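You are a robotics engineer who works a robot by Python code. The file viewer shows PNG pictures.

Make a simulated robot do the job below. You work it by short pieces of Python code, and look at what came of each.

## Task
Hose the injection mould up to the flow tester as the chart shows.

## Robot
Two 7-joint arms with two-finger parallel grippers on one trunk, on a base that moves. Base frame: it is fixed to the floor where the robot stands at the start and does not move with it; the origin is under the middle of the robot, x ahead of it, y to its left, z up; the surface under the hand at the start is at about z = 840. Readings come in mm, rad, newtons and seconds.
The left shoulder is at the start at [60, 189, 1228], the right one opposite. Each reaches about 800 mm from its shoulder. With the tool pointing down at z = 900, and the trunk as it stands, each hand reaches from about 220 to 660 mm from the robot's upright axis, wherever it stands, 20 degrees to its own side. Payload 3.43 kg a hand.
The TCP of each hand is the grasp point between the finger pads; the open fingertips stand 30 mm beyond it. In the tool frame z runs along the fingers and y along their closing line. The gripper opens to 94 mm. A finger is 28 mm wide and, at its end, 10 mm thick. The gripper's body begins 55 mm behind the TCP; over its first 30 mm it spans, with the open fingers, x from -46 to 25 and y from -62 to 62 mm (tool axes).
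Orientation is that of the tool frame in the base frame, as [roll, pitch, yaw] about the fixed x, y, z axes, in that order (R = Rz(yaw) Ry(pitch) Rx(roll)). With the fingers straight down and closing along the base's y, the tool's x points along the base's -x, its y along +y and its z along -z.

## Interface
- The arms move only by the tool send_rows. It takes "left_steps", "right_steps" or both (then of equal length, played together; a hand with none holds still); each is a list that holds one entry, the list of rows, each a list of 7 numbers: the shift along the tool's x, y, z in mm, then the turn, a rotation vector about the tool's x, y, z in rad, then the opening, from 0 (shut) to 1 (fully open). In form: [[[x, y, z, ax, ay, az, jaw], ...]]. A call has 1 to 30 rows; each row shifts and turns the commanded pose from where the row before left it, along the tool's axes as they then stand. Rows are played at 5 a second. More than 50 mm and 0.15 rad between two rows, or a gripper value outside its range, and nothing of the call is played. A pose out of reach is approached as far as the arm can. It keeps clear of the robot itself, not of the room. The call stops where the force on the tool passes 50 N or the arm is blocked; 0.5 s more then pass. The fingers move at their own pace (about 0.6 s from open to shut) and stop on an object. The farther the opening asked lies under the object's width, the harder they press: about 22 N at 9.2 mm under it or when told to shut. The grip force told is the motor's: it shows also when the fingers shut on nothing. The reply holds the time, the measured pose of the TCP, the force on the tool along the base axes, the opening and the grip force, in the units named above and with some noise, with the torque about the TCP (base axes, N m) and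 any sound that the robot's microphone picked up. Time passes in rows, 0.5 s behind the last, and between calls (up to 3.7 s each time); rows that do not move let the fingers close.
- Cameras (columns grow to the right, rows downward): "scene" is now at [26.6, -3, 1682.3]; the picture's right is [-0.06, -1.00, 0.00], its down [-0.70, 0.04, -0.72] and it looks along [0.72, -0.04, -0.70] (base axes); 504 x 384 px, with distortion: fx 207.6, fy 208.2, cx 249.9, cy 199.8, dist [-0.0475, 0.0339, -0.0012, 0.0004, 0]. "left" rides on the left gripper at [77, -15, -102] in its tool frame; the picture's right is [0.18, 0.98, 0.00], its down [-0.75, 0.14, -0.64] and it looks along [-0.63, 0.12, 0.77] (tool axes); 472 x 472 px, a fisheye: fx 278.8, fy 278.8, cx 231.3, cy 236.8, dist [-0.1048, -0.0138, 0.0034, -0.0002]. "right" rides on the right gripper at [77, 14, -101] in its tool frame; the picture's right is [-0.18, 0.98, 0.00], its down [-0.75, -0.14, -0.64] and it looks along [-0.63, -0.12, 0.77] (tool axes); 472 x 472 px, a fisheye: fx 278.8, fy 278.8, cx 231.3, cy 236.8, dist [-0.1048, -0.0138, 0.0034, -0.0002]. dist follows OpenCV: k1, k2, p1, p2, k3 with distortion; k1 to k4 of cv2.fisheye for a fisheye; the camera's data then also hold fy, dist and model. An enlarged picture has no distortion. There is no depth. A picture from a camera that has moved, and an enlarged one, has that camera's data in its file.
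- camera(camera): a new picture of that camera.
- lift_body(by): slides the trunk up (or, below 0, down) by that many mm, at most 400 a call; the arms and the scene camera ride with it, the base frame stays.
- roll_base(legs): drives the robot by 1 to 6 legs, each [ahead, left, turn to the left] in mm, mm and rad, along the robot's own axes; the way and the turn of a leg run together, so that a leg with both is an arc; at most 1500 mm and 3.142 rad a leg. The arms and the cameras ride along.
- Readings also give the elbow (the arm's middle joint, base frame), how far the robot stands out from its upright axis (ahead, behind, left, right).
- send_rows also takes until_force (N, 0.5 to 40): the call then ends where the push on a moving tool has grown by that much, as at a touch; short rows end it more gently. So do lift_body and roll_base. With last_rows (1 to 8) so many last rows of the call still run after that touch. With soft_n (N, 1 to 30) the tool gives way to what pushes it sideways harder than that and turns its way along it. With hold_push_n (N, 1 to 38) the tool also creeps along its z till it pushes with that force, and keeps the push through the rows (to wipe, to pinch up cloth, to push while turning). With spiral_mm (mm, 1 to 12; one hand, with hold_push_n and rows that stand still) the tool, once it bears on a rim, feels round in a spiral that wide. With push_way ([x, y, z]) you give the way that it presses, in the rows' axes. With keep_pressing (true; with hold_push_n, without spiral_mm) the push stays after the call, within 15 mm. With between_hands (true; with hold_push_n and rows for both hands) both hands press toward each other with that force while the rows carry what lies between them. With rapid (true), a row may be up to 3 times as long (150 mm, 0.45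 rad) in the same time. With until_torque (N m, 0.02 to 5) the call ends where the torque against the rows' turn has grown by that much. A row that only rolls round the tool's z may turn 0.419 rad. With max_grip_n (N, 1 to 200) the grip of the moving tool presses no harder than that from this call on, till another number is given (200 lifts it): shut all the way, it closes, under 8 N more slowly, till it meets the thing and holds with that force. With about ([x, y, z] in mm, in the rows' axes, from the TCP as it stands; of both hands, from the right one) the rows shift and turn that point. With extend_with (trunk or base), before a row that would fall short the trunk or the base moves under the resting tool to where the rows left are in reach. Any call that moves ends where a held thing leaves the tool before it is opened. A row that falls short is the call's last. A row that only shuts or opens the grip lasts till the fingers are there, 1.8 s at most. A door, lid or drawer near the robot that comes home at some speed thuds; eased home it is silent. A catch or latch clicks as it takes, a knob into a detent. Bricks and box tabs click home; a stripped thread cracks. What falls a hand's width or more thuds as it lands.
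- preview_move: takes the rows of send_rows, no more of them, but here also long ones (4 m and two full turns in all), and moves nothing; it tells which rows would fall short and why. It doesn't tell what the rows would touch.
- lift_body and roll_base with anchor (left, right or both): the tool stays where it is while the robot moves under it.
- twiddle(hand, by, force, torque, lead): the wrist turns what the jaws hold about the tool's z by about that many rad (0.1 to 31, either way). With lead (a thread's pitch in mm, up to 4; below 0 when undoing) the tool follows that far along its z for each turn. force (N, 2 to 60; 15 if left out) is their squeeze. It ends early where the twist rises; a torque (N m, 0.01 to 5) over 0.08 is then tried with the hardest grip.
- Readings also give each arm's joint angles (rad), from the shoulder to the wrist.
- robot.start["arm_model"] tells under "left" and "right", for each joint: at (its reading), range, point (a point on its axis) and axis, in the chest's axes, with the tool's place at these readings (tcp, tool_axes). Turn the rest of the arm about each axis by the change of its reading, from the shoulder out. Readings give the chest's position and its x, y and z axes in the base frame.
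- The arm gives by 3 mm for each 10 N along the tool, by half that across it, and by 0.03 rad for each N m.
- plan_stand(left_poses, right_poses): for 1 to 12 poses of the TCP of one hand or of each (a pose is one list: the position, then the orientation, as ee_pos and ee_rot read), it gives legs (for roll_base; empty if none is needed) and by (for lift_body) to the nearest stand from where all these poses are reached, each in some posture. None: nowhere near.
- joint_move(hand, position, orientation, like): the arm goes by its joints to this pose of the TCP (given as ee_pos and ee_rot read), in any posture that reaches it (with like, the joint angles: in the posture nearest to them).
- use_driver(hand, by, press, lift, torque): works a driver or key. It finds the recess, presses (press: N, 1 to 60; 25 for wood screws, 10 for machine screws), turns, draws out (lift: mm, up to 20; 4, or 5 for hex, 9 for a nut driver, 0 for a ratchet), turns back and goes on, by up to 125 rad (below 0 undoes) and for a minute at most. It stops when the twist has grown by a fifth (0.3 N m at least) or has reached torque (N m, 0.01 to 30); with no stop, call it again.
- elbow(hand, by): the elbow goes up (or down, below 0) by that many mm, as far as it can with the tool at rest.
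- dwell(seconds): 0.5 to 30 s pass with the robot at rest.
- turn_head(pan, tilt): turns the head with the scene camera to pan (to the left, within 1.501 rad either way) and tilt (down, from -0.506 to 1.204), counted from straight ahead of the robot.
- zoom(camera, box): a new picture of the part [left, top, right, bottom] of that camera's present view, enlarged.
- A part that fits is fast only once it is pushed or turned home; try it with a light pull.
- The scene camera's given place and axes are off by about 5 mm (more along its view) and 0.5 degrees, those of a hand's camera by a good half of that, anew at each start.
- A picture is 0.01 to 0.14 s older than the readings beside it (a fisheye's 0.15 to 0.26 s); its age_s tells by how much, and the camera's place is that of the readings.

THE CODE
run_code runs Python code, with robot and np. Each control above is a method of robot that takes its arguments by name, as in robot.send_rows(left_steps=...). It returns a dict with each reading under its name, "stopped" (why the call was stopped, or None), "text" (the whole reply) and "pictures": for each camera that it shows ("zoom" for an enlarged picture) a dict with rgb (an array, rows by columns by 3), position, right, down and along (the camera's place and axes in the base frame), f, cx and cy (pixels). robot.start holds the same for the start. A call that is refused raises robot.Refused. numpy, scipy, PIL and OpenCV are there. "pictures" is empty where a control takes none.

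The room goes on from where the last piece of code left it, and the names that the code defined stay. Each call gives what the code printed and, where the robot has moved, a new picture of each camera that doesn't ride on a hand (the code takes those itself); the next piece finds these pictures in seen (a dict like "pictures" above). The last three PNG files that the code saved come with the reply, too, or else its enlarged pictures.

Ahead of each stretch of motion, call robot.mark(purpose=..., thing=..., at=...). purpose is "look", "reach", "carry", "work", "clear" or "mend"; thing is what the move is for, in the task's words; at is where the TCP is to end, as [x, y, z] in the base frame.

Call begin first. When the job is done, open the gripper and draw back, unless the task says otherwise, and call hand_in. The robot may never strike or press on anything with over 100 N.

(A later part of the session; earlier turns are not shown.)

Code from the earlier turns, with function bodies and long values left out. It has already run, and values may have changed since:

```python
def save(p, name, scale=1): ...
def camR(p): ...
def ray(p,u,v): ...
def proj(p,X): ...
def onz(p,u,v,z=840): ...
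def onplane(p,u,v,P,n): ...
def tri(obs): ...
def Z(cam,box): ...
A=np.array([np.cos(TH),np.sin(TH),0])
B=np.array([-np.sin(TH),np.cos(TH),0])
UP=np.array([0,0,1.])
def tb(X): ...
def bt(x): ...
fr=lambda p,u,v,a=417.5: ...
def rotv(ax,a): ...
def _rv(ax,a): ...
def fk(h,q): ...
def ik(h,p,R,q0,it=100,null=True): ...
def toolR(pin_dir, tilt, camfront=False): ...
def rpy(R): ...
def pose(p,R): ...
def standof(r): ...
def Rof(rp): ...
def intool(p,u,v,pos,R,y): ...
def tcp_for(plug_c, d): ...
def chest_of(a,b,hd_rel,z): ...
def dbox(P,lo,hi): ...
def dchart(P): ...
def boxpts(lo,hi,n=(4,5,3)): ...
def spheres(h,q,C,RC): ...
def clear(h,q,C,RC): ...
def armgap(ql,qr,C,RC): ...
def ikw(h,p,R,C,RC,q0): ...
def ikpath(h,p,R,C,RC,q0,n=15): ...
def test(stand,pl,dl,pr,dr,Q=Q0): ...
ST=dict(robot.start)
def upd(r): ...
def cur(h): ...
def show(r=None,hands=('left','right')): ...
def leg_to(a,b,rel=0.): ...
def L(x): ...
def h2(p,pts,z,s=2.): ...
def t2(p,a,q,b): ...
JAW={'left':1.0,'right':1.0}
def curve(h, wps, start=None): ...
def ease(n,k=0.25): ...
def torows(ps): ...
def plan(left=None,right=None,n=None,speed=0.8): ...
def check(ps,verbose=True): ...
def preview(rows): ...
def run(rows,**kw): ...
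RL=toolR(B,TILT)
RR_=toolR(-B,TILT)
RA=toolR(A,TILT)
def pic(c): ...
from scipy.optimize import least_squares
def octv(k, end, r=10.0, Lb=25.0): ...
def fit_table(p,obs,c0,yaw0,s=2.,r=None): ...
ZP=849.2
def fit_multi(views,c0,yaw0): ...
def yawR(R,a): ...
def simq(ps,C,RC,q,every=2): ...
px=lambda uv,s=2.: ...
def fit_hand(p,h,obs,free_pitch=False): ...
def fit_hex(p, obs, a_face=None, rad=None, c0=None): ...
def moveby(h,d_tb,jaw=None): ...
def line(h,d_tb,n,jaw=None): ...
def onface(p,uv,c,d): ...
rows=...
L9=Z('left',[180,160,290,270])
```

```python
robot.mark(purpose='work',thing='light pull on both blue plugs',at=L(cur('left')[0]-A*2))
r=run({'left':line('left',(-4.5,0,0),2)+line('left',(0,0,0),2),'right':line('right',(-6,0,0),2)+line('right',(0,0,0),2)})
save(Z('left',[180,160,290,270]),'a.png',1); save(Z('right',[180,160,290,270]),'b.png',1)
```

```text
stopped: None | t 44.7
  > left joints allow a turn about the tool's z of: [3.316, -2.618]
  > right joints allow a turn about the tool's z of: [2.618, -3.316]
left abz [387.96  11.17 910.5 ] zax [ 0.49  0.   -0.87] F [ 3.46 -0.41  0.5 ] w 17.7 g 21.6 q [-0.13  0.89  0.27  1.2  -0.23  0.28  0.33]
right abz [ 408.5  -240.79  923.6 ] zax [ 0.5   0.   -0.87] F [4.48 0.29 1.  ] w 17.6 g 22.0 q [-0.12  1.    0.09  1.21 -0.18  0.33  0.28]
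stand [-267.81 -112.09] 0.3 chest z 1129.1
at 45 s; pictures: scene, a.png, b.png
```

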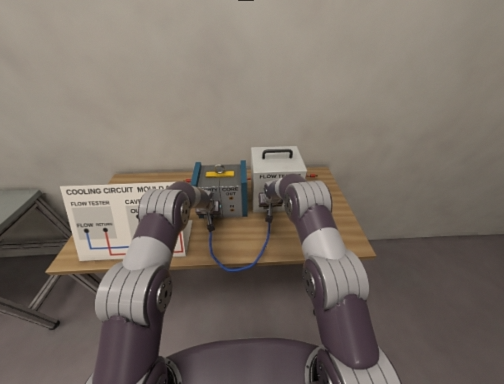

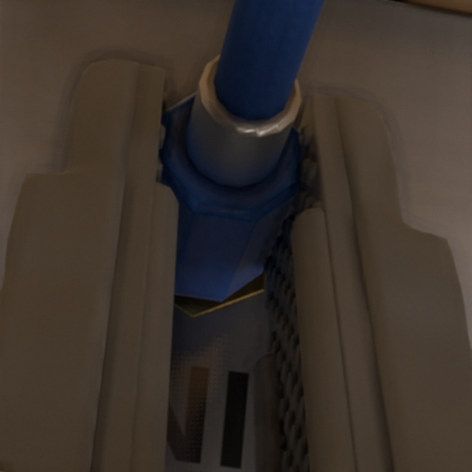

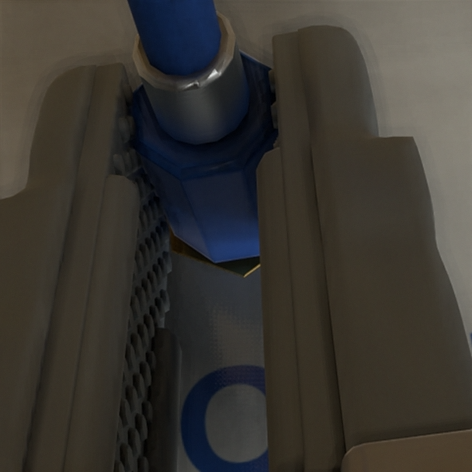

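```python
JAW.update(left=0.42,right=0.42)
pl,_=cur('left'); pr,_=cur('right')
rows,ps=plan(left=[(pl-RA[:,2]*55,RA,0.45),(bt((270,25,1005)),yawR(RA,0.4),0.5),(bt((165,130,1010)),RL,0.5)],
             right=[(pr-RA[:,2]*55,RA,0.45),(bt((285,-235,1012)),yawR(RA,-0.4),0.5),(bt((165,-208,1010)),RR_,0.5)])
check(ps)
for h in rows: rows[h]=line(h,(1,0,0),2,0.42)+rows[h]
C=np.array(ST['chest position']); RC=np.array(ST['chest axes']).T
q1=simq(ps,C,RC,{h:np.array(ST[h+'_joint angles']) for h in ps},3)
preview(rows)
```

```text
left n 20 ikerr 0.3 q [-0.13  0.13  0.73  1.53 -0.67  0.93  2.15] {'mould': (16, 'body', 0), 'chart': (33, 'body', 5)}
right n 20 ikerr 18.8 q [-0.48  0.78 -0.39  2.09 -0.57  0.93  2.45] {'mould': (30, 'body', 0), 'tester': (19, 'body', 0)}
gap (4, 'cam', 'cam', 14)
0 [-0.13  0.89  0.27  1.2  -0.23  0.28  0.33] [-0.12  1.    0.09  1.21 -0.19  0.33  0.29] [np.float64(0.0), np.float64(0.0)] 128 [(16, 'mould'), (19, 'tester')]
3 [-0.13  0.74  0.3   1.33 -0.25  0.26  0.35] [-0.13  0.85  0.11  1.34 -0.21  0.33  0.31] [np.float64(0.0), np.float64(0.0)] 128 [(37, 'chart'), (34, 'mould')]
6 [-0.2   0.36  0.53  1.51 -0.69  0.33  1.03] [-0.21  0.52  0.26  1.59 -0.67  0.36  1.03] [np.float64(0.1), np.float64(0.0)] 95 [(44, 'chart'), (94, 'mould')]
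9 [-0.26  0.17  0.7   1.54 -0.84  0.52  1.55] [-0.33  0.36  0.4   1.65 -0.85  0.56  1.63] [np.float64(0.0), np.float64(0.0)] 48 [(99, 'chart'), (133, 'mould')]
12 [-0.27  0.09  0.75  1.58 -0.82  0.68  1.83] [-0.43  0.32  0.43  1.67 -0.79  0.76  1.95] [np.float64(0.0), np.float64(0.0)] 12 [(104, 'chart'), (166, 'mould')]
15 [-0.23  0.07  0.76  1.58 -0.75  0.82  2.02] [-0.48  0.38  0.36  1.68 -0.66  0.93  2.21] [np.float64(0.0), np.float64(0.1)] 6 [(94, 'chart'), (192, 'mould')]
18 [-0.15  0.11  0.75  1.54 -0.68  0.91  2.13] [-0.48  0.78 -0.39  2.09 -0.59  0.93  2.41] [np.float64(0.2), np.float64(14.2)] 31 [(92, 'chart'), (193, 'table')]
20 [-0.13  0.13  0.73  1.53 -0.67  0.93  2.15] [-0.48  0.78 -0.39  2.09 -0.57  0.93  2.45] [np.float64(0.1), np.float64(18.8)] 41 [(88, 'chart'), (191, 'table')]
preview: every row is in reach
at 45 s; pictures: scene
```

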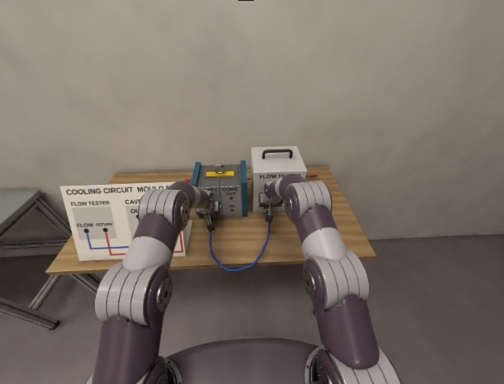

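```python
rows,ps=plan(left=[(pl-RA[:,2]*55,RA,0.45),(bt((265,30,1000)),yawR(RA,0.25),0.5),(bt((160,130,1005)),yawR(RA,1.0),0.5)],
             right=[(pr-RA[:,2]*55,RA,0.45),(bt((280,-250,1008)),yawR(RA,-0.25),0.5),(bt((160,-275,1005)),yawR(RA,-1.0),0.5)])
check(ps)
for h in rows: rows[h]=line(h,(1,0,0),2,0.42)+rows[h]
robot.mark(purpose='clear',thing='blue hose',at=L(bt((160,130,1005))))
r=run(rows)
Z12=Z('scene',[185,165,325,285]); save(Z12,'a.png',2)
```

```text
left n 14 ikerr 0.2 q [-0.1  -0.14  0.93  1.68 -0.89  0.61  1.83] {'mould': (16, 'body', 0), 'chart': (33, 'body', 4)}
right n 14 ikerr 0.2 q [-0.36  0.08  0.64  1.8  -0.87  0.7   2.06] {'mould': (30, 'body', 0), 'tester': (19, 'body', 0)}
gap (110, 'cam', 'cam', 10)
stopped: None | t 49.5
  > left joints allow a turn about the tool's z of: [5.061, -1.222]
  > right joints allow a turn about the tool's z of: [1.047, -5.061]
left abz [ 158.71  130.33 1004.7 ] zax [ 0.27  0.42 -0.87] F [-0.41 -0.05 -0.6 ] w 46.3 g 0.0 q [-0.1  -0.12  0.93  1.67 -0.89  0.61  1.83]
right abz [ 158.44 -275.56 1004.8 ] zax [ 0.27 -0.42 -0.87] F [ 0.09  0.04 -0.3 ] w 46.4 g 0.0 q [-0.34  0.07  0.67  1.77 -0.85  0.7   2.04]
stand [-268.03 -112.06] 0.3 chest z 1131.6
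at 49 s; pictures: scene, a.png
```

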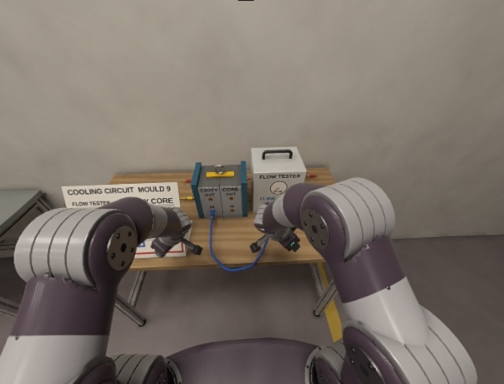

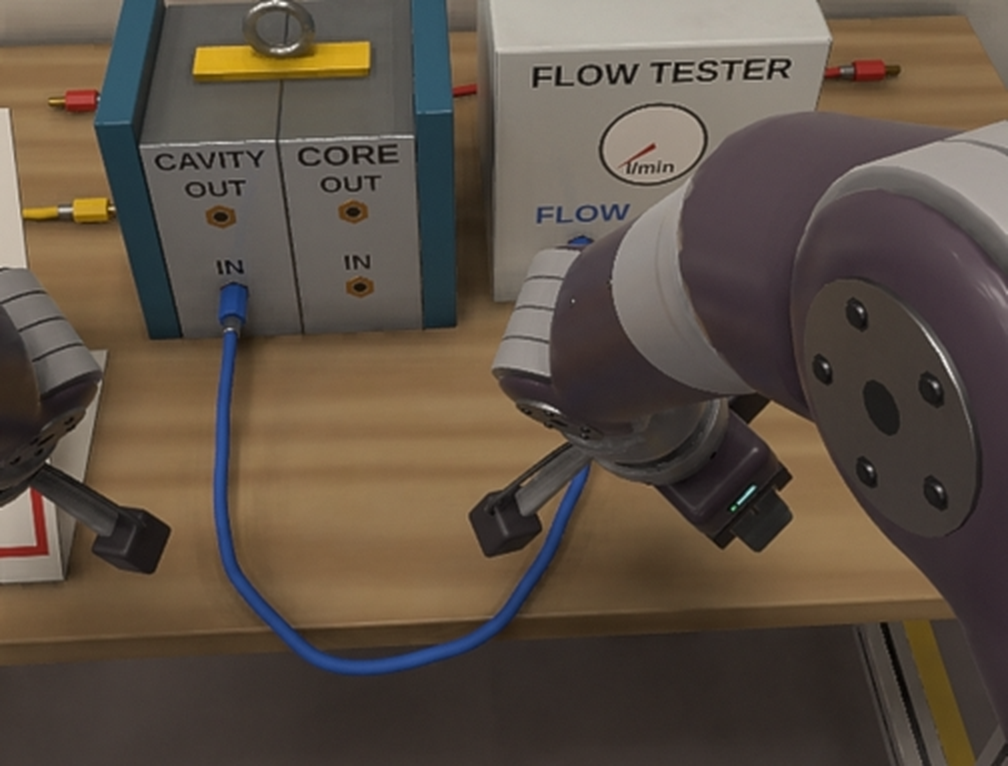

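```python
FWD=18.
gl=tcp_for(bt((552,575.5,ZP)),B); gr=tcp_for(bt((553,141.5,ZP)),-B)
robot.mark(purpose='reach',thing='yellow hose plugs',at=L(gl))
r=upd(robot.lift_body(by=240)); show(r)
r=upd(robot.roll_base(legs=[leg_to(125,280)])); show(r)
hl=gl-RL[:,2]*40; hr=gr-RR_[:,2]*40
rows,ps=plan(left=[(bt((552,545,1060)),yawR(RL,-0.15),0.48),(hl,RL,0.45)],right=[(bt((553,160,1060)),yawR(RR_,0.15),0.48),(hr,RR_,0.45)])
check(ps); preview(rows)
```

```text
stopped: None | t 52.9
left abz [ 159.29  129.91 1245.3 ] zax [ 0.27  0.42 -0.87] F [-0.04  0.09 -0.9 ] w 46.3 g 0.1 q [-0.1  -0.09  0.86  1.71 -0.9   0.6   1.84]
right abz [ 158.48 -275.97 1245.3 ] zax [ 0.27 -0.42 -0.87] F [-1.05  0.25  0.9 ] w 46.4 g 0.0 q [-0.35  0.09  0.62  1.8  -0.85  0.7   2.04]
stand [-268.03 -112.06] 0.3 chest z 1366.3
stopped: None | t 56.6
left abz [ 554.41  520.84 1245.1 ] zax [ 0.27  0.42 -0.87] F [ 1.17  0.01 -0.5 ] w 46.3 g 0.0 q [-0.1  -0.09  0.86  1.71 -0.9   0.6   1.84]
right abz [ 552.37  113.96 1245.1 ] zax [ 0.26 -0.42 -0.87] F [0.26 0.74 0.1 ] w 46.4 g 0.1 q [-0.35  0.09  0.62  1.8  -0.85  0.7   2.03]
stand [124.04 278.16] -0.1 chest z 1367.5
left n 12 ikerr 0.2 q [-0.08  1.06  1.05  0.75 -1.05  0.61  2.62] {}
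right n 12 ikerr 0.2 q [-0.49  1.28  0.63  0.88 -0.71  0.75  2.68] {}
gap (52, 'cam', 'cam', 12)
preview: every row is in reach
at 57 s; pictures: scene
```

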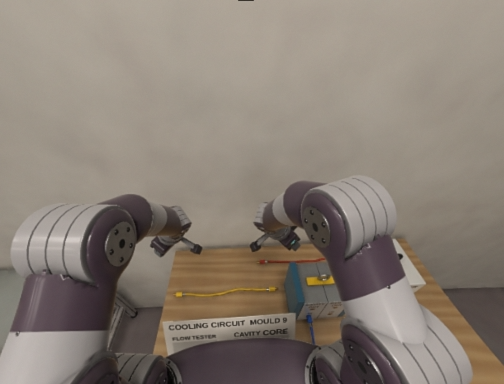

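```python
hl=gl+UP*35-B*8; hr=gr+UP*35+B*8
rows,ps=plan(left=[(bt((552,548,1060)),yawR(RL,-0.15),0.48),(hl,RL,0.45)],right=[(bt((553,158,1060)),yawR(RR_,0.15),0.48),(hr,RR_,0.45)])
check(ps)
r=run(rows)
L10=Z('left',[185,120,275,210]); R10=Z('right',[185,120,275,210]); save(L10,'a.png',2); save(R10,'b.png',2)
```

```text
left n 11 ikerr 0.2 q [-0.05  1.05  1.06  0.75 -1.07  0.6   2.62] {}
right n 11 ikerr 0.2 q [-0.46  1.26  0.65  0.9  -0.74  0.73  2.68] {}
gap (76, 'cam', 'cam', 9)
stopped: None | t 60.0
  > left joints allow a turn about the tool's z of: [5.934, -0.698]
  > right joints allow a turn about the tool's z of: [0.349, -5.76]
left abz [551.4  547.15 909.1 ] zax [ 0.    0.5  -0.87] F [-0.08 -0.35  1.1 ] w 42.5 g 0.0 q [-0.05  1.02  1.1   0.72 -1.06  0.61  2.61]
right abz [550.61 168.07 909.8 ] zax [ 0.   -0.5  -0.87] F [0.46 0.49 0.2 ] w 42.9 g 0.0 q [-0.47  1.23  0.69  0.89 -0.74  0.73  2.69]
stand [124.08 278.06] -0.1 chest z 1367.5
at 60 s; pictures: scene, a.png, b.png
```

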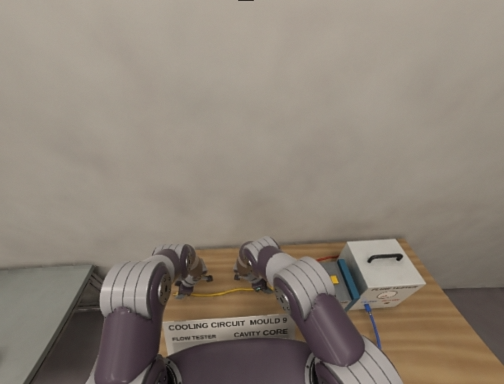

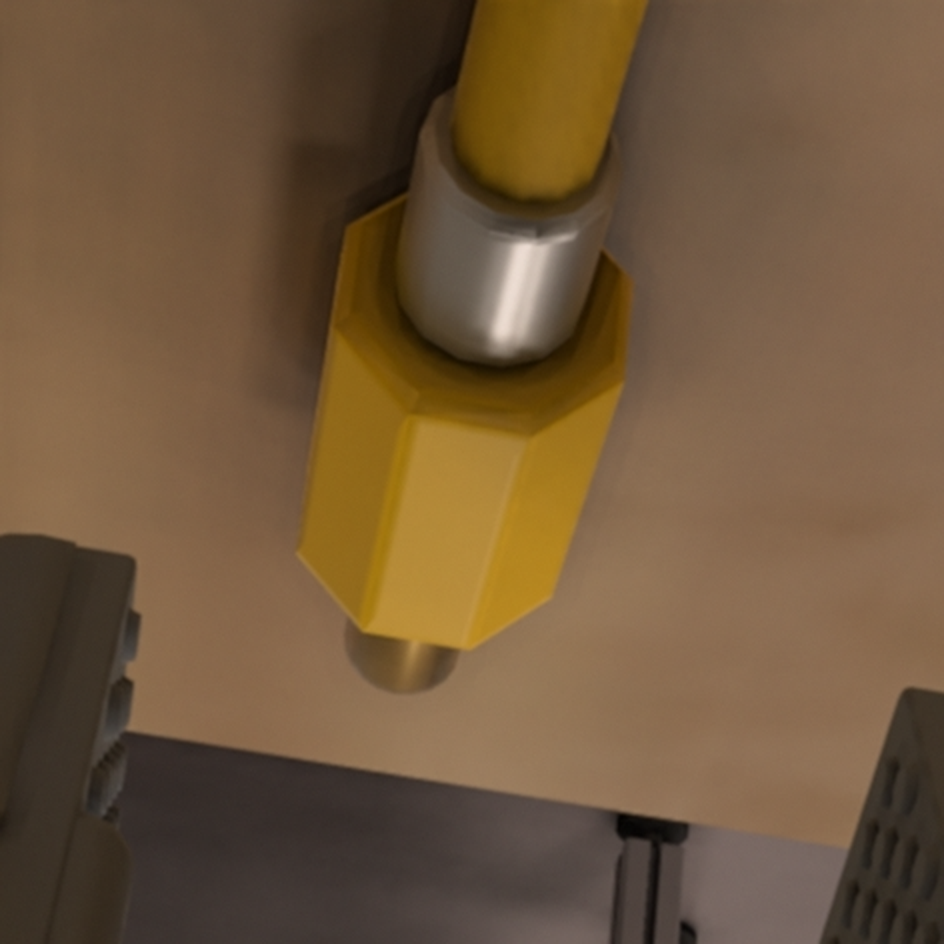

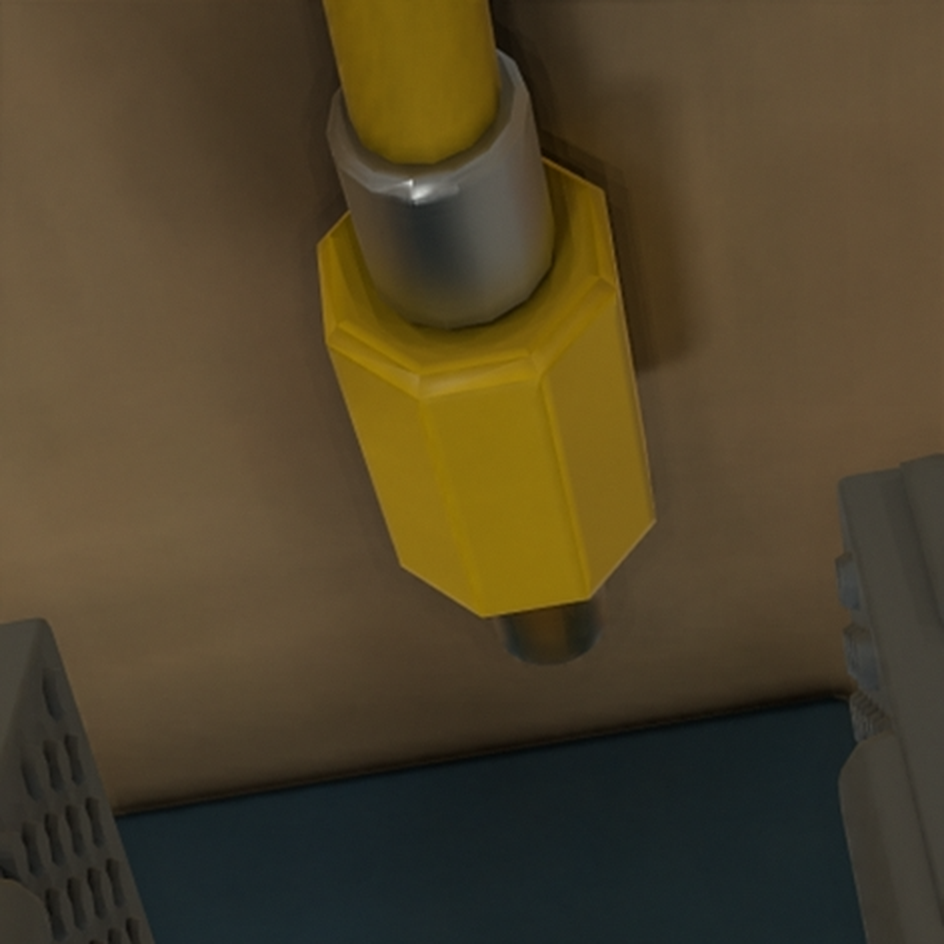

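```python
REF={'left':np.array([136.3,14.7,-74.6]),'right':np.array([136.3,-14.3,-75.3])}
def pnp(p,obs,d):
    yaw0=np.arctan2(d[1],d[0])
    def res(x):
        R=_rv([0,0,1],x[3]); return np.concatenate([proj(p,x[:3]+R@octv(k,e,10,24.5))-px(uv) for k,e,uv in obs])
    o=least_squares(res,np.r_[p['position']+d*150-UP*100,yaw0]); R=_rv([0,0,1],yaw0)
    return o.x[:3],R.T@(o.x[:3]-p['position']),np.degrees(o.x[3]-yaw0),np.sqrt(np.mean(o.fun**2)),R
oL=[(3,-1,(408,416)),(2,-1,(529,435)),(3,1,(366,630)),(2,1,(471,649)),(4,-1,(335,326)),(1,-1,(624,382)),(4,1,(297,553)),(1,1,(552,597)),(5,-1,(346,226)),(0,-1,(633,284))]
oR=[(3,-1,(421,399)),(2,-1,(541,380)),(3,1,(483,617)),(2,1,(588,598)),(4,-1,(327,345)),(1,-1,(616,289)),(4,1,(401,565)),(1,1,(656,520)),(5,-1,(318,245)),(0,-1,(604,191))]
tg={}
for h,p,o,d in (('left',L10,oL,B),('right',R10,oR,-B)):
    c,rel,yw,e,R=pnp(p,o,d); mv=R@(rel-REF[h]); tg[h]=cur(h)[0]+mv
    print(h,tb(c),rel,yw,e,'move',tb(mv),'target',tb(tg[h]))
```

```text
left [554.24 573.9  852.91] [ 144.32   11.34 -108.39] 0.1847458659768219 0.8300110028300938 move [  3.36   8.02 -33.79] target [554.76 555.18 875.31]
right [552.86 143.6  849.4 ] [ 143.2   -11.76 -110.8 ] 0.0012639140454695952 0.6371787186353746 move [  2.54  -6.9  -35.5 ] target [553.15 161.17 874.3 ]
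at 60 s; pictures: none, as the robot has not moved
```

```python
tg['left'][2]=874.7; tg['right'][2]=874.4
rows,ps=plan(left=[(tg['left'],None,0.38)],right=[(tg['right'],None,0.38)],n=4)
for h in rows: rows[h]+=[[0,0,0,0,0,0,0.38],[0,0,0,0,0,0,0.0],[0,0,0,0,0,0,0.0]]
r=run(rows)
L11=Z('left',[180,160,290,270]); R11=Z('right',[180,160,290,270]); save(L11,'a.png',2); save(R11,'b.png',2)
```

```text
stopped: None | t 62.1
  > left joints allow a turn about the tool's z of: [5.934, -0.698]
  > right joints allow a turn about the tool's z of: [0.349, -5.76]
left abz [554.76 555.88 876.3 ] zax [-0.    0.5  -0.87] F [1.01 0.16 0.1 ] w 17.6 g 22.1 q [-0.03  1.21  1.01  0.62 -1.06  0.61  2.58]
right abz [553.28 161.49 874.3 ] zax [-0.   -0.5  -0.87] F [-0.81  0.45 -0.4 ] w 17.2 g 22.4 q [-0.45  1.39  0.63  0.78 -0.74  0.73  2.67]
stand [124.08 278.06] -0.1 chest z 1367.5
at 62 s; pictures: scene, a.png, b.png
```

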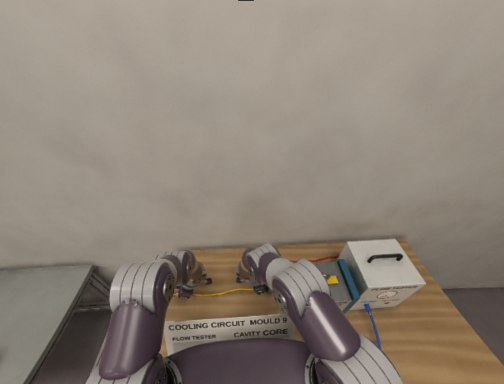

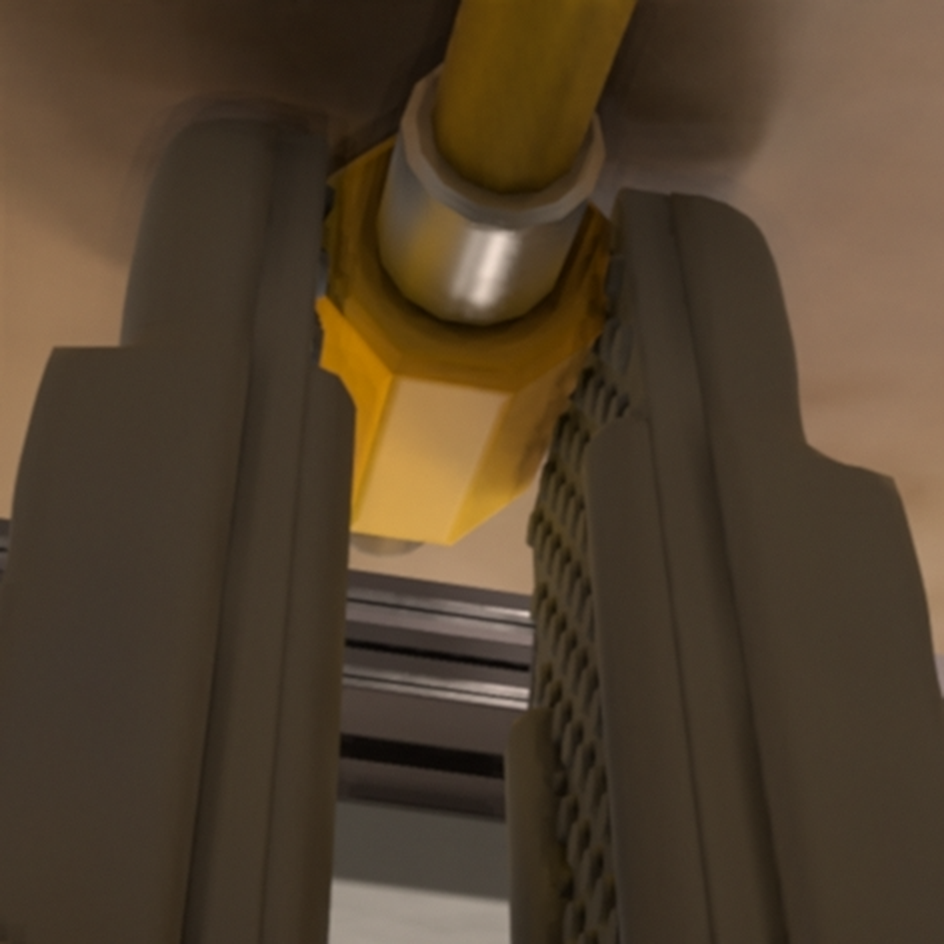

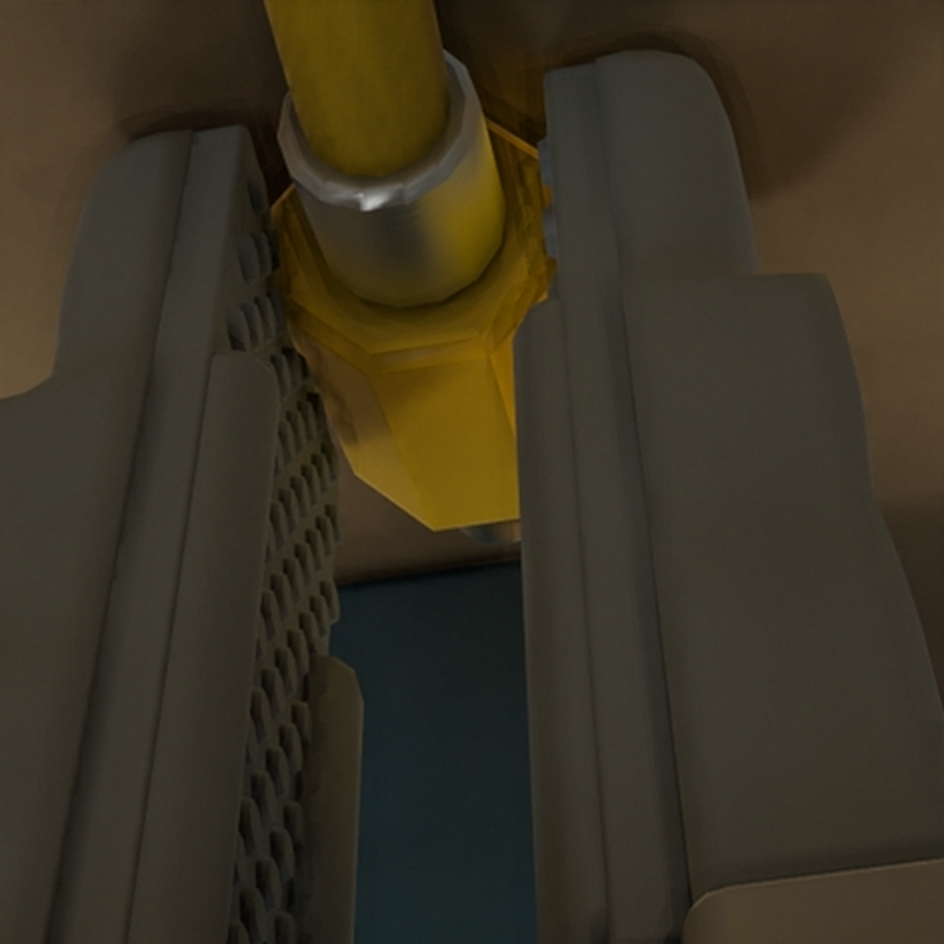

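```python
lw=[(bt((555,553,990)),yawR(RL,-0.08),None),(bt((545,540,1255)),yawR(RL,-0.55),None)]
rw=[(bt((553,164,990)),yawR(RR_,0.08),None),(bt((545,170,1255)),yawR(RR_,0.55),None)]
rows,ps=plan(left=lw,right=rw,speed=0.8); check(ps)
robot.mark(purpose='carry',thing='yellow hose',at=L(tcp_for(bt((406,11.5,966.5)),A)))
r=run(rows)
Z13=Z('scene',[150,190,330,330]); save(Z13,'a.png',2)
```

```text
left n 13 ikerr 0.2 q [-0.04 -0.18  0.92  1.7  -0.87  0.61  1.77] {'table': (61, 'cam', 0)}
right n 13 ikerr 0.1 q [-0.51  0.1   0.66  1.69 -0.75  0.83  2.08] {'mould': (67, 'body', 3), 'table': (59, 'cam', 0)}
gap (76, 'cam', 'cam', 7)
stopped: None | t 65.1
  > left joints allow a turn about the tool's z of: [5.061, -1.222]
  > right joints allow a turn about the tool's z of: [1.047, -5.061]
left abz [ 543.65  540.2  1254.8 ] zax [ 0.27  0.42 -0.87] F [-0.06 -0.98 -1.4 ] w 17.6 g 22.0 q [-0.04 -0.21  0.96  1.68 -0.86  0.61  1.76]
right abz [ 545.65  167.07 1253.8 ] zax [ 0.26 -0.42 -0.87] F [-1.06  0.56 -1.8 ] w 17.2 g 21.7 q [-0.5   0.07  0.69  1.67 -0.74  0.82  2.06]
stand [124.08 278.06] -0.1 chest z 1366.2
at 65 s; pictures: scene, a.png
```

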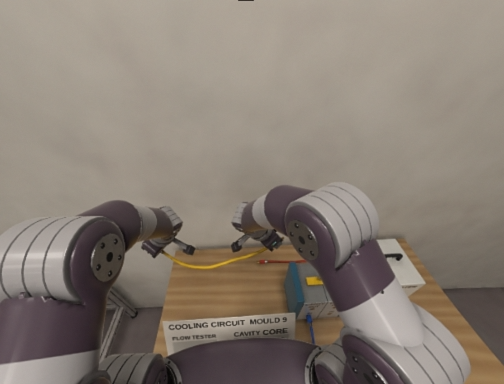

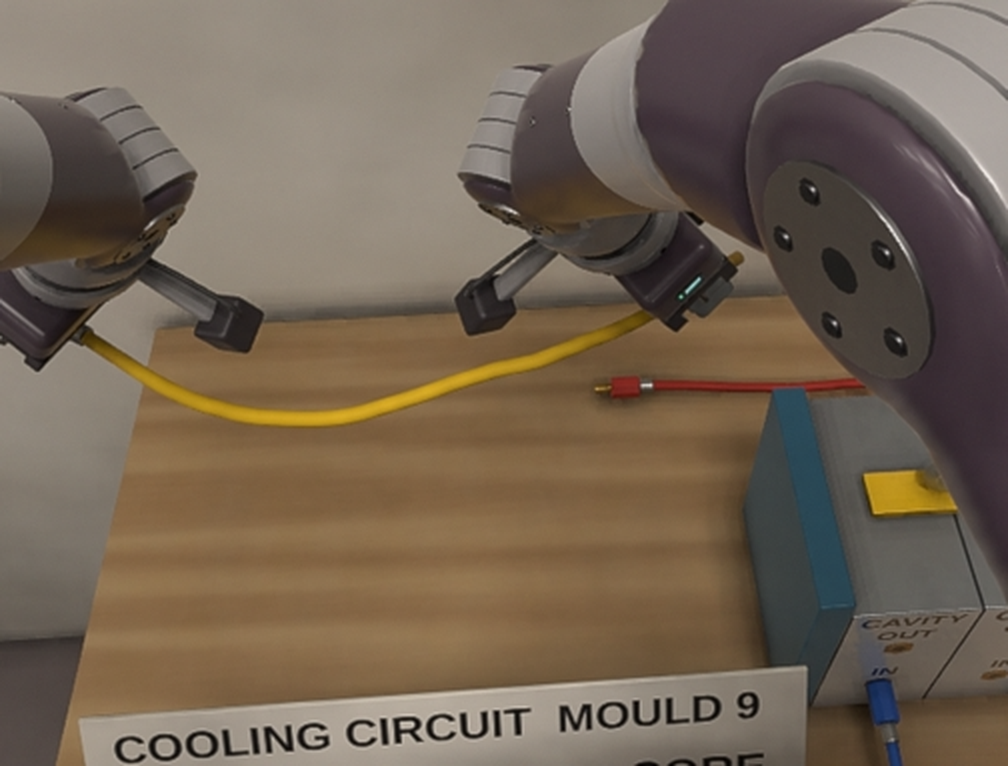

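```python
r=upd(robot.roll_base(legs=[leg_to(-265,-90)])); show(r)
r=upd(robot.lift_body(by=-225)); show(r)
hl=bt((362,11.0,991.5)); wr=bt((340,-165,975))
rows,ps=plan(left=[(bt((205,70,1030)),yawR(RA,0.5),None),(bt((295,15,1005)),yawR(RA,0.06),None),(hl,RA,None)],
             right=[(bt((200,-190,1020)),yawR(RA,-0.5),None),(bt((280,-175,990)),yawR(RA,-0.12),None),(wr,RA,None)],speed=0.7)
check(ps); preview(rows)
C=np.array(ST['chest position']); RC=np.array(ST['chest axes']).T
q1=simq(ps,C,RC,{h:np.array(ST[h+'_joint angles']) for h in ps},2)
```

```text
stopped: None | t 68.4
left abz [ 154.11  176.34 1254.4 ] zax [ 0.26  0.43 -0.87] F [ 0.06  0.13 -1.6 ] w 17.6 g 22.2 q [-0.04 -0.21  0.96  1.68 -0.86  0.62  1.76]
right abz [ 157.28 -195.07 1254.  ] zax [ 0.26 -0.42 -0.87] F [ 0.78  0.19 -0.2 ] w 17.2 g 21.7 q [-0.5   0.08  0.69  1.67 -0.74  0.82  2.07]
stand [-263.56  -86.05] -0.0 chest z 1366.6
stopped: None | t 71.6
left abz [ 154.82  175.   1029.2 ] zax [ 0.27  0.43 -0.87] F [ 0.47  0.18 -0.6 ] w 17.6 g 22.5 q [-0.04 -0.21  0.97  1.67 -0.86  0.62  1.76]
right abz [ 155.81 -196.58 1030.5 ] zax [ 0.26 -0.42 -0.87] F [-0.96  0.28 -0.1 ] w 17.2 g 22.2 q [-0.5   0.07  0.7   1.67 -0.74  0.82  2.07]
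stand [-263.56  -86.05] -0.0 chest z 1143.3
left n 15 ikerr 0.2 q [-0.18  0.67  0.33  1.31 -0.29  0.33  0.44] {'mould': (53, 'body', 15), 'chart': (36, 'body', 12)}
right n 15 ikerr 0.3 q [-0.25  0.72  0.21  1.48 -0.52  0.25  0.72] {'mould': (66, 'body', 15)}
gap (51, 'body', 'body', 10)
preview: every row is in reach
0 [-0.03 -0.2   0.97  1.66 -0.86  0.61  1.75] [-0.5   0.08  0.69  1.66 -0.74  0.83  2.07] [np.float64(0.0), np.float64(0.0)] 88 [(121, 'chart'), (216, 'mould')]
2 [-0.07 -0.2   0.97  1.67 -0.87  0.6   1.73] [-0.5   0.07  0.7   1.67 -0.77  0.79  2.03] [np.float64(0.2), np.float64(0.1)] 78 [(119, 'chart'), (215, 'mould')]
4 [-0.16 -0.18  0.95  1.66 -0.87  0.56  1.66] [-0.48  0.05  0.71  1.7  -0.83  0.7   1.93] [np.float64(0.0), np.float64(0.0)] 62 [(115, 'chart'), (208, 'mould')]
6 [-0.22 -0.12  0.91  1.63 -0.86  0.5   1.53] [-0.44  0.07  0.71  1.69 -0.9   0.59  1.8 ] [np.float64(0.0), np.float64(0.0)] 55 [(122, 'chart'), (196, 'mould')]
8 [-0.25 -0.01  0.84  1.59 -0.82  0.41  1.34] [-0.39  0.11  0.69  1.67 -0.95  0.47  1.64] [np.float64(0.0), np.float64(0.0)] 55 [(115, 'chart'), (179, 'mould')]
10 [-0.24  0.19  0.7   1.54 -0.72  0.3   1.04] [-0.33  0.25  0.63  1.61 -0.95  0.34  1.42] [np.float64(0.1), np.float64(0.1)] 51 [(72, 'chart'), (149, 'mould')]
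12 [-0.21  0.45  0.48  1.47 -0.48  0.26  0.68] [-0.28  0.48  0.43  1.55 -0.8   0.25  1.1 ] [np.float64(0.1), np.float64(0.2)] 54 [(36, 'chart'), (107, 'mould')]
14 [-0.19  0.63  0.35  1.34 -0.31  0.31  0.46] [-0.26  0.68  0.24  1.5  -0.57  0.25  0.78] [np.float64(0.0), np.float64(0.1)] 52 [(37, 'chart'), (73, 'mould')]
15 [-0.18  0.67  0.33  1.31 -0.29  0.33  0.44] [-0.25  0.72  0.21  1.48 -0.52  0.25  0.72] [np.float64(0.2), np.float64(0.0)] 52 [(37, 'chart'), (66, 'mould')]
at 72 s; pictures: scene
```

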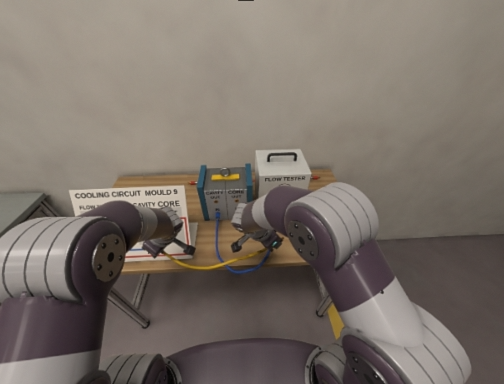

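```python
r=run(rows)
L12=Z('left',[180,160,290,270]); save(L12,'a.png',2); L12f=pic('left'); save(L12f,'b.png',2); R12f=pic('right'); save(R12f,'c.png',2)
```

```text
stopped: None | t 75.2
  > left joints allow a turn about the tool's z of: [3.491, -2.618]
  > right joints allow a turn about the tool's z of: [2.443, -3.665]
left abz [362.65  10.04 991.  ] zax [ 0.5   0.   -0.86] F [ 1.22 -0.4  -0.9 ] w 17.6 g 22.2 q [-0.19  0.65  0.34  1.33 -0.32  0.32  0.48]
right abz [ 339.35 -165.22  974.6 ] zax [ 0.5  -0.   -0.87] F [-0.66 -0.25  0.1 ] w 17.2 g 21.7 q [-0.25  0.69  0.25  1.47 -0.53  0.25  0.73]
stand [-263.56  -86.05] -0.0 chest z 1147.3
at 75 s; pictures: scene, a.png, b.png, c.png
```

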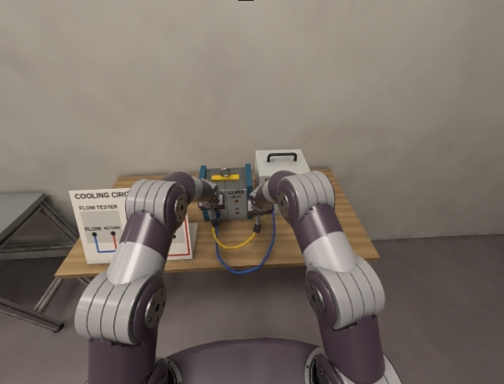

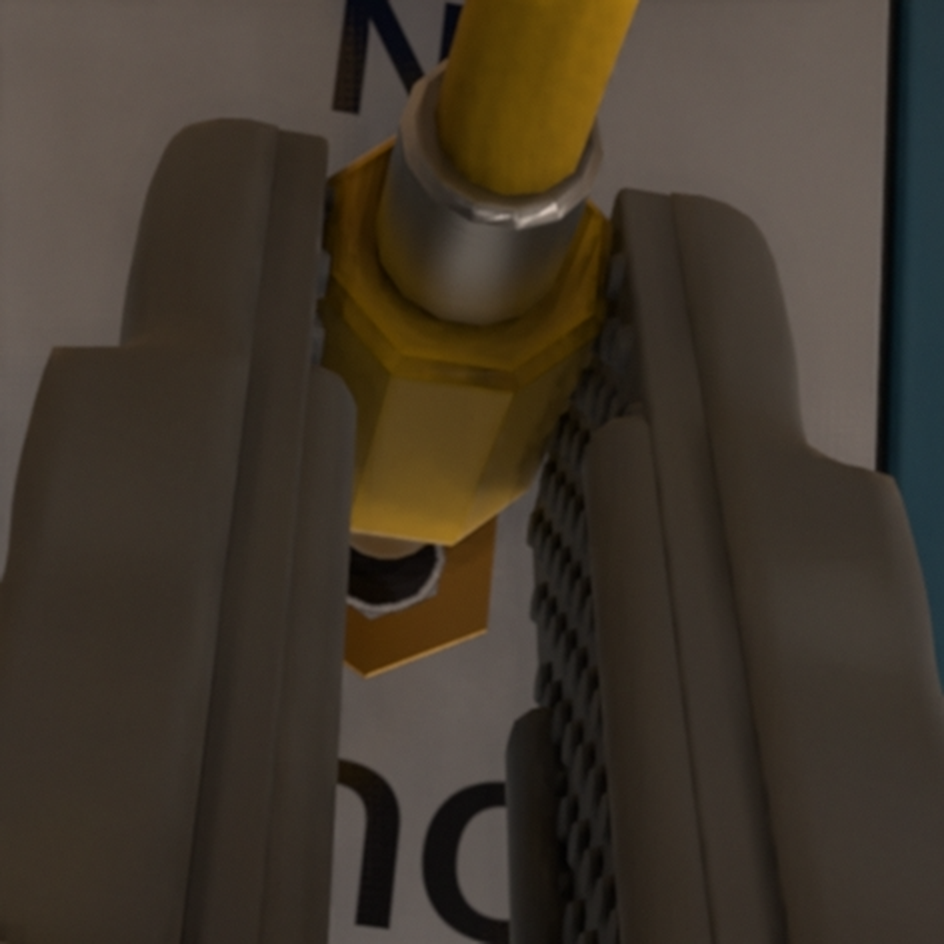

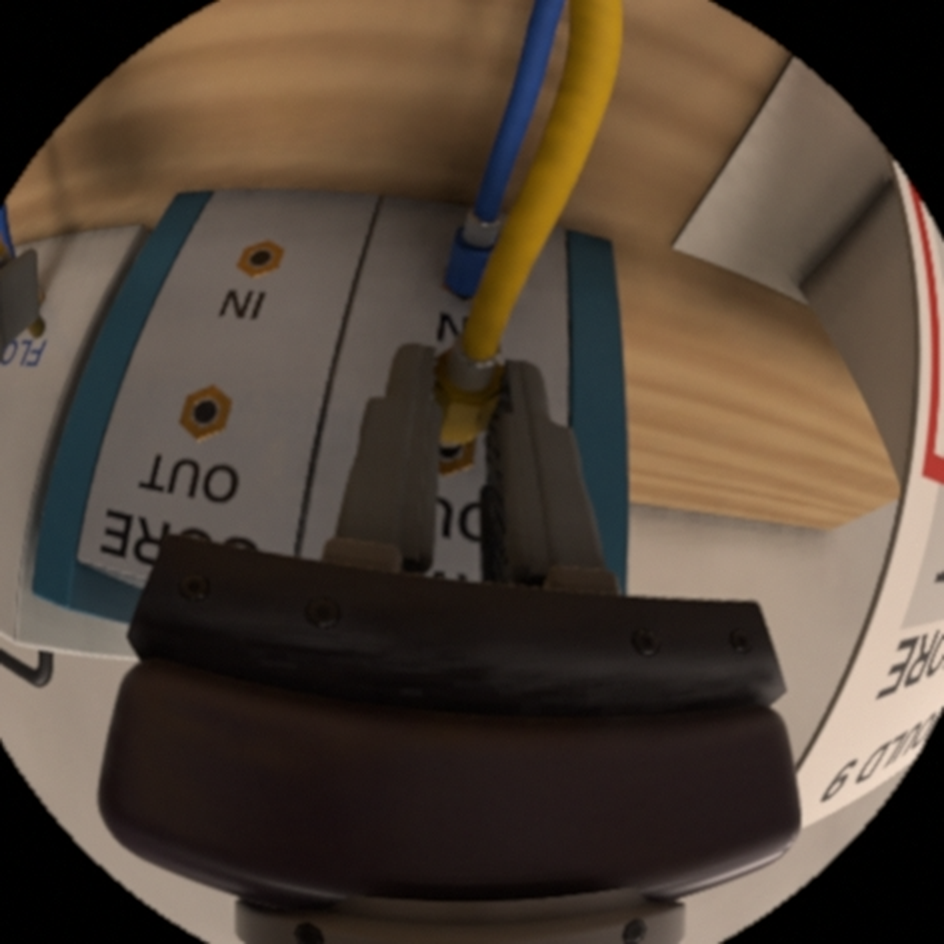

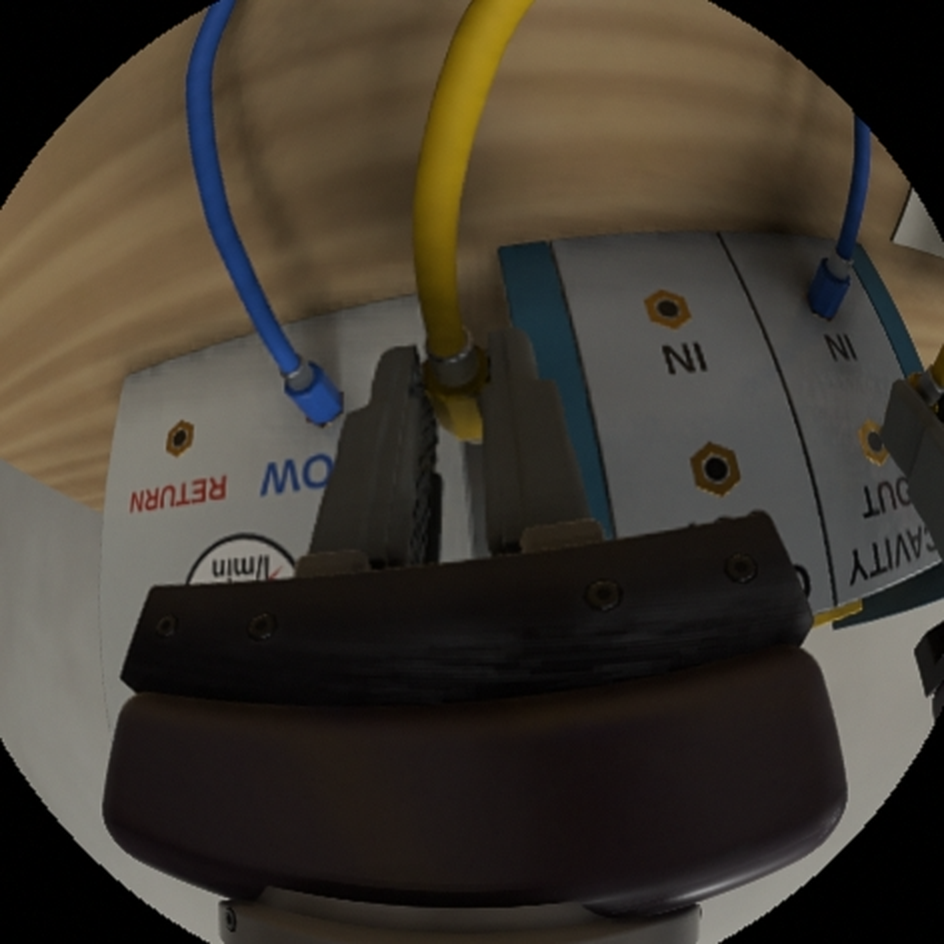

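```python
def offset(h,p,obs,hexobs,ds):
    c,Rp,rel,pit,e=fit_hand(p,h,obs); print(h,'plug',tb(c),'from cam',tb(c-p['position']),'err',round(e,2),'pitch',round(fit_hand(p,h,obs,True)[3],1))
    out={}
    for d in ds:
        o=[onface(p,uv,c,d)-np.array([0,rr*np.sin(np.radians(an)),rr*np.cos(np.radians(an))]) for an,rr,uv in hexobs]; out[d]=np.mean(o,0); print(d,*o)
    return c,out
oL=[(3,-1,(392,377)),(2,-1,(513,392)),(2,1,(454,545)),(5,-1,(328,181)),(0,-1,(611,222)),(1,-1,(606,326)),(4,-1,(322,293))]
c,out=offset('left',L12,oL,[(0,11.55,(365,678)),(60,11.55,(488,631)),(0,6.15,(373,619))],(38,40,42,44))
for d in out: print(d, onface(L12f,(206,411),c,d)-out[d], onface(L12f,(261,258),c,d)-out[d])
```

```text
left plug [381.78  10.76 966.29] from cam [137.99  15.48 -74.31] err 1.76 pitch -0.2
38 [38.    1.18 -0.27] [38.    1.06 -0.22] [38.    1.3  -0.15]
40 [40.    1.37 -0.98] [40.    1.36 -1.  ] [40.    1.49 -0.93]
42 [42.    1.56 -1.7 ] [42.    1.66 -1.78] [42.    1.68 -1.7 ]
44 [44.    1.75 -2.42] [44.    1.96 -2.56] [44.    1.87 -2.48]
38 [ -0.   -89.69  -0.57] [  0.   -89.75 -74.83]
40 [ -0.   -90.75  -0.67] [ -0.   -90.81 -75.77]
42 [  0.   -91.81  -0.77] [  0.   -91.87 -76.71]
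44 [ -0.   -92.86  -0.86] [  0.   -92.93 -77.65]
at 75 s; pictures: none, as the robot has not moved
```

```python
robot.mark(purpose='work',thing='yellow hose plug into cavity OUT',at=L(cur('left')[0]+bt((25,1.3,-0.2))))
r=run({'left':line('left',(2.5,1.3,-0.2),1)+line('left',(40,0,0),11)},until_force=25)
L13=Z('left',[180,160,290,270]); save(L13,'a.png',2)
```

```text
stopped: stopped in row 12 (left hand): the force on the tool changed by as much as was asked; the commanded pose now lies on the row's line, as far along as the tool got | t 78.3
  > left joints allow a turn about the tool's z of: [3.316, -2.618]
  > heard: snap
  > stopped in row 12 (left hand): the force on the tool changed by as much as was asked; the commanded pose now lies on the row's line, as far along as the tool got
left abz [390.11  11.12 989.9 ] zax [ 0.48  0.   -0.88] F [-6.57 -0.43  1.1 ] w 17.6 g 21.7 q [-0.18  0.79  0.26  1.18 -0.21  0.43  0.35]
right abz [ 339.13 -165.2   974.8 ] zax [ 0.5  -0.   -0.87] F [-0.42  0.27 -0.2 ] w 17.2 g 22.4 q [-0.25  0.7   0.25  1.47 -0.52  0.25  0.73]
stand [-263.24  -86.04] -0.0 chest z 1145.2
at 78 s; pictures: scene, a.png
```

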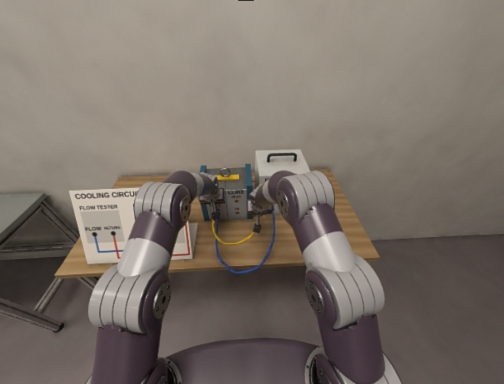

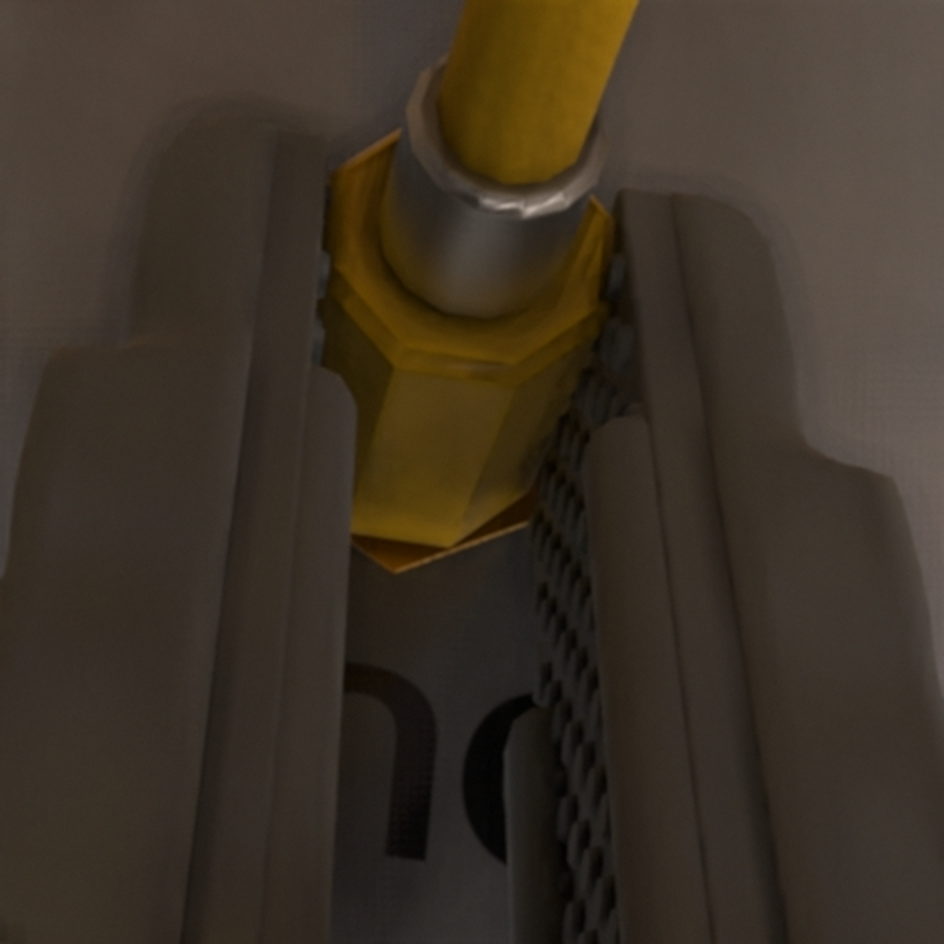

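```python
robot.mark(purpose='work',thing='light pull on yellow plug in cavity OUT',at=L(cur('left')[0]-A*2))
r=run({'left':line('left',(-6.3,0,0),2)+line('left',(0,0,0),2)})
JAW['left']=0.42
pl,_=cur('left')
lw=[(pl-RA[:,2]*55,RA,0.45),(bt((265,45,1075)),yawR(RA,0.3),0.5),(bt((170,110,1070)),yawR(RA,0.8),0.5)]
rw=[(bt((338,-150,958)),None,None),(bt((340,-95,922)),None,None),(bt((359,-78.7,915.6)),RA,None)]
rows,ps=plan(left=lw,right=rw,n=13); check(ps)
C=np.array(ST['chest position']); RC=np.array(ST['chest axes']).T
q1=simq(ps,C,RC,{h:np.array(ST[h+'_joint angles']) for h in ps},2)
```

```text
stopped: None | t 79.1
  > left joints allow a turn about the tool's z of: [3.316, -2.618]
left abz [388.23  11.59 989.9 ] zax [ 0.51 -0.   -0.86] F [ 8.43 -1.12 -5.6 ] w 17.6 g 22.0 q [-0.18  0.75  0.29  1.22 -0.25  0.37  0.39]
right abz [ 342.16 -165.02  975.1 ] zax [ 0.5  -0.   -0.87] F [ 0.01 -0.32 -1.2 ] w 17.2 g 22.1 q [-0.25  0.69  0.25  1.48 -0.53  0.25  0.74]
stand [-263.43  -86.11] -0.0 chest z 1145.5
left n 13 ikerr 0.3 q [-0.2  -0.1   0.64  1.85 -0.82  0.61  1.65] {'mould': (34, 'body', 0), 'chart': (35, 'body', 4)}
right n 13 ikerr 0.2 q [-0.42  0.93  0.27  1.17 -0.65  0.34  0.98] {'mould': (46, 'body', 13)}
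gap (38, 'body', 'body', 4)
0 [-0.17  0.75  0.29  1.23 -0.24  0.36  0.38] [-0.26  0.69  0.25  1.47 -0.53  0.25  0.74] [np.float64(0.1), np.float64(0.0)] 53 [(34, 'mould'), (64, 'mould')]
2 [-0.18  0.67  0.28  1.28 -0.23  0.39  0.37] [-0.27  0.7   0.27  1.46 -0.58  0.25  0.8 ] [np.float64(0.0), np.float64(0.2)] 47 [(36, 'chart'), (65, 'mould')]
4 [-0.19  0.48  0.32  1.44 -0.3   0.4   0.48] [-0.3   0.71  0.32  1.41 -0.66  0.24  0.91] [np.float64(0.0), np.float64(0.2)] 38 [(35, 'chart'), (66, 'mould')]
6 [-0.22  0.23  0.43  1.63 -0.57  0.44  0.94] [-0.34  0.74  0.35  1.35 -0.72  0.26  1.  ] [np.float64(0.0), np.float64(0.2)] 42 [(90, 'chart'), (66, 'mould')]
8 [-0.23  0.07  0.53  1.74 -0.73  0.49  1.27] [-0.38  0.78  0.36  1.3  -0.74  0.28  1.06] [np.float64(0.0), np.float64(0.1)] 45 [(124, 'chart'), (65, 'mould')]
10 [-0.22 -0.05  0.6   1.81 -0.8   0.56  1.51] [-0.41  0.83  0.35  1.24 -0.74  0.3   1.07] [np.float64(0.0), np.float64(0.2)] 53 [(134, 'chart'), (62, 'mould')]
12 [-0.21 -0.1   0.64  1.85 -0.82  0.61  1.64] [-0.41  0.91  0.29  1.19 -0.66  0.33  1.  ] [np.float64(0.1), np.float64(0.2)] 65 [(136, 'chart'), (48, 'mould')]
13 [-0.2  -0.1   0.64  1.85 -0.82  0.61  1.65] [-0.42  0.93  0.27  1.17 -0.65  0.34  0.98] [np.float64(0.0), np.float64(0.1)] 67 [(136, 'chart'), (46, 'mould')]
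at 79 s; pictures: scene
```

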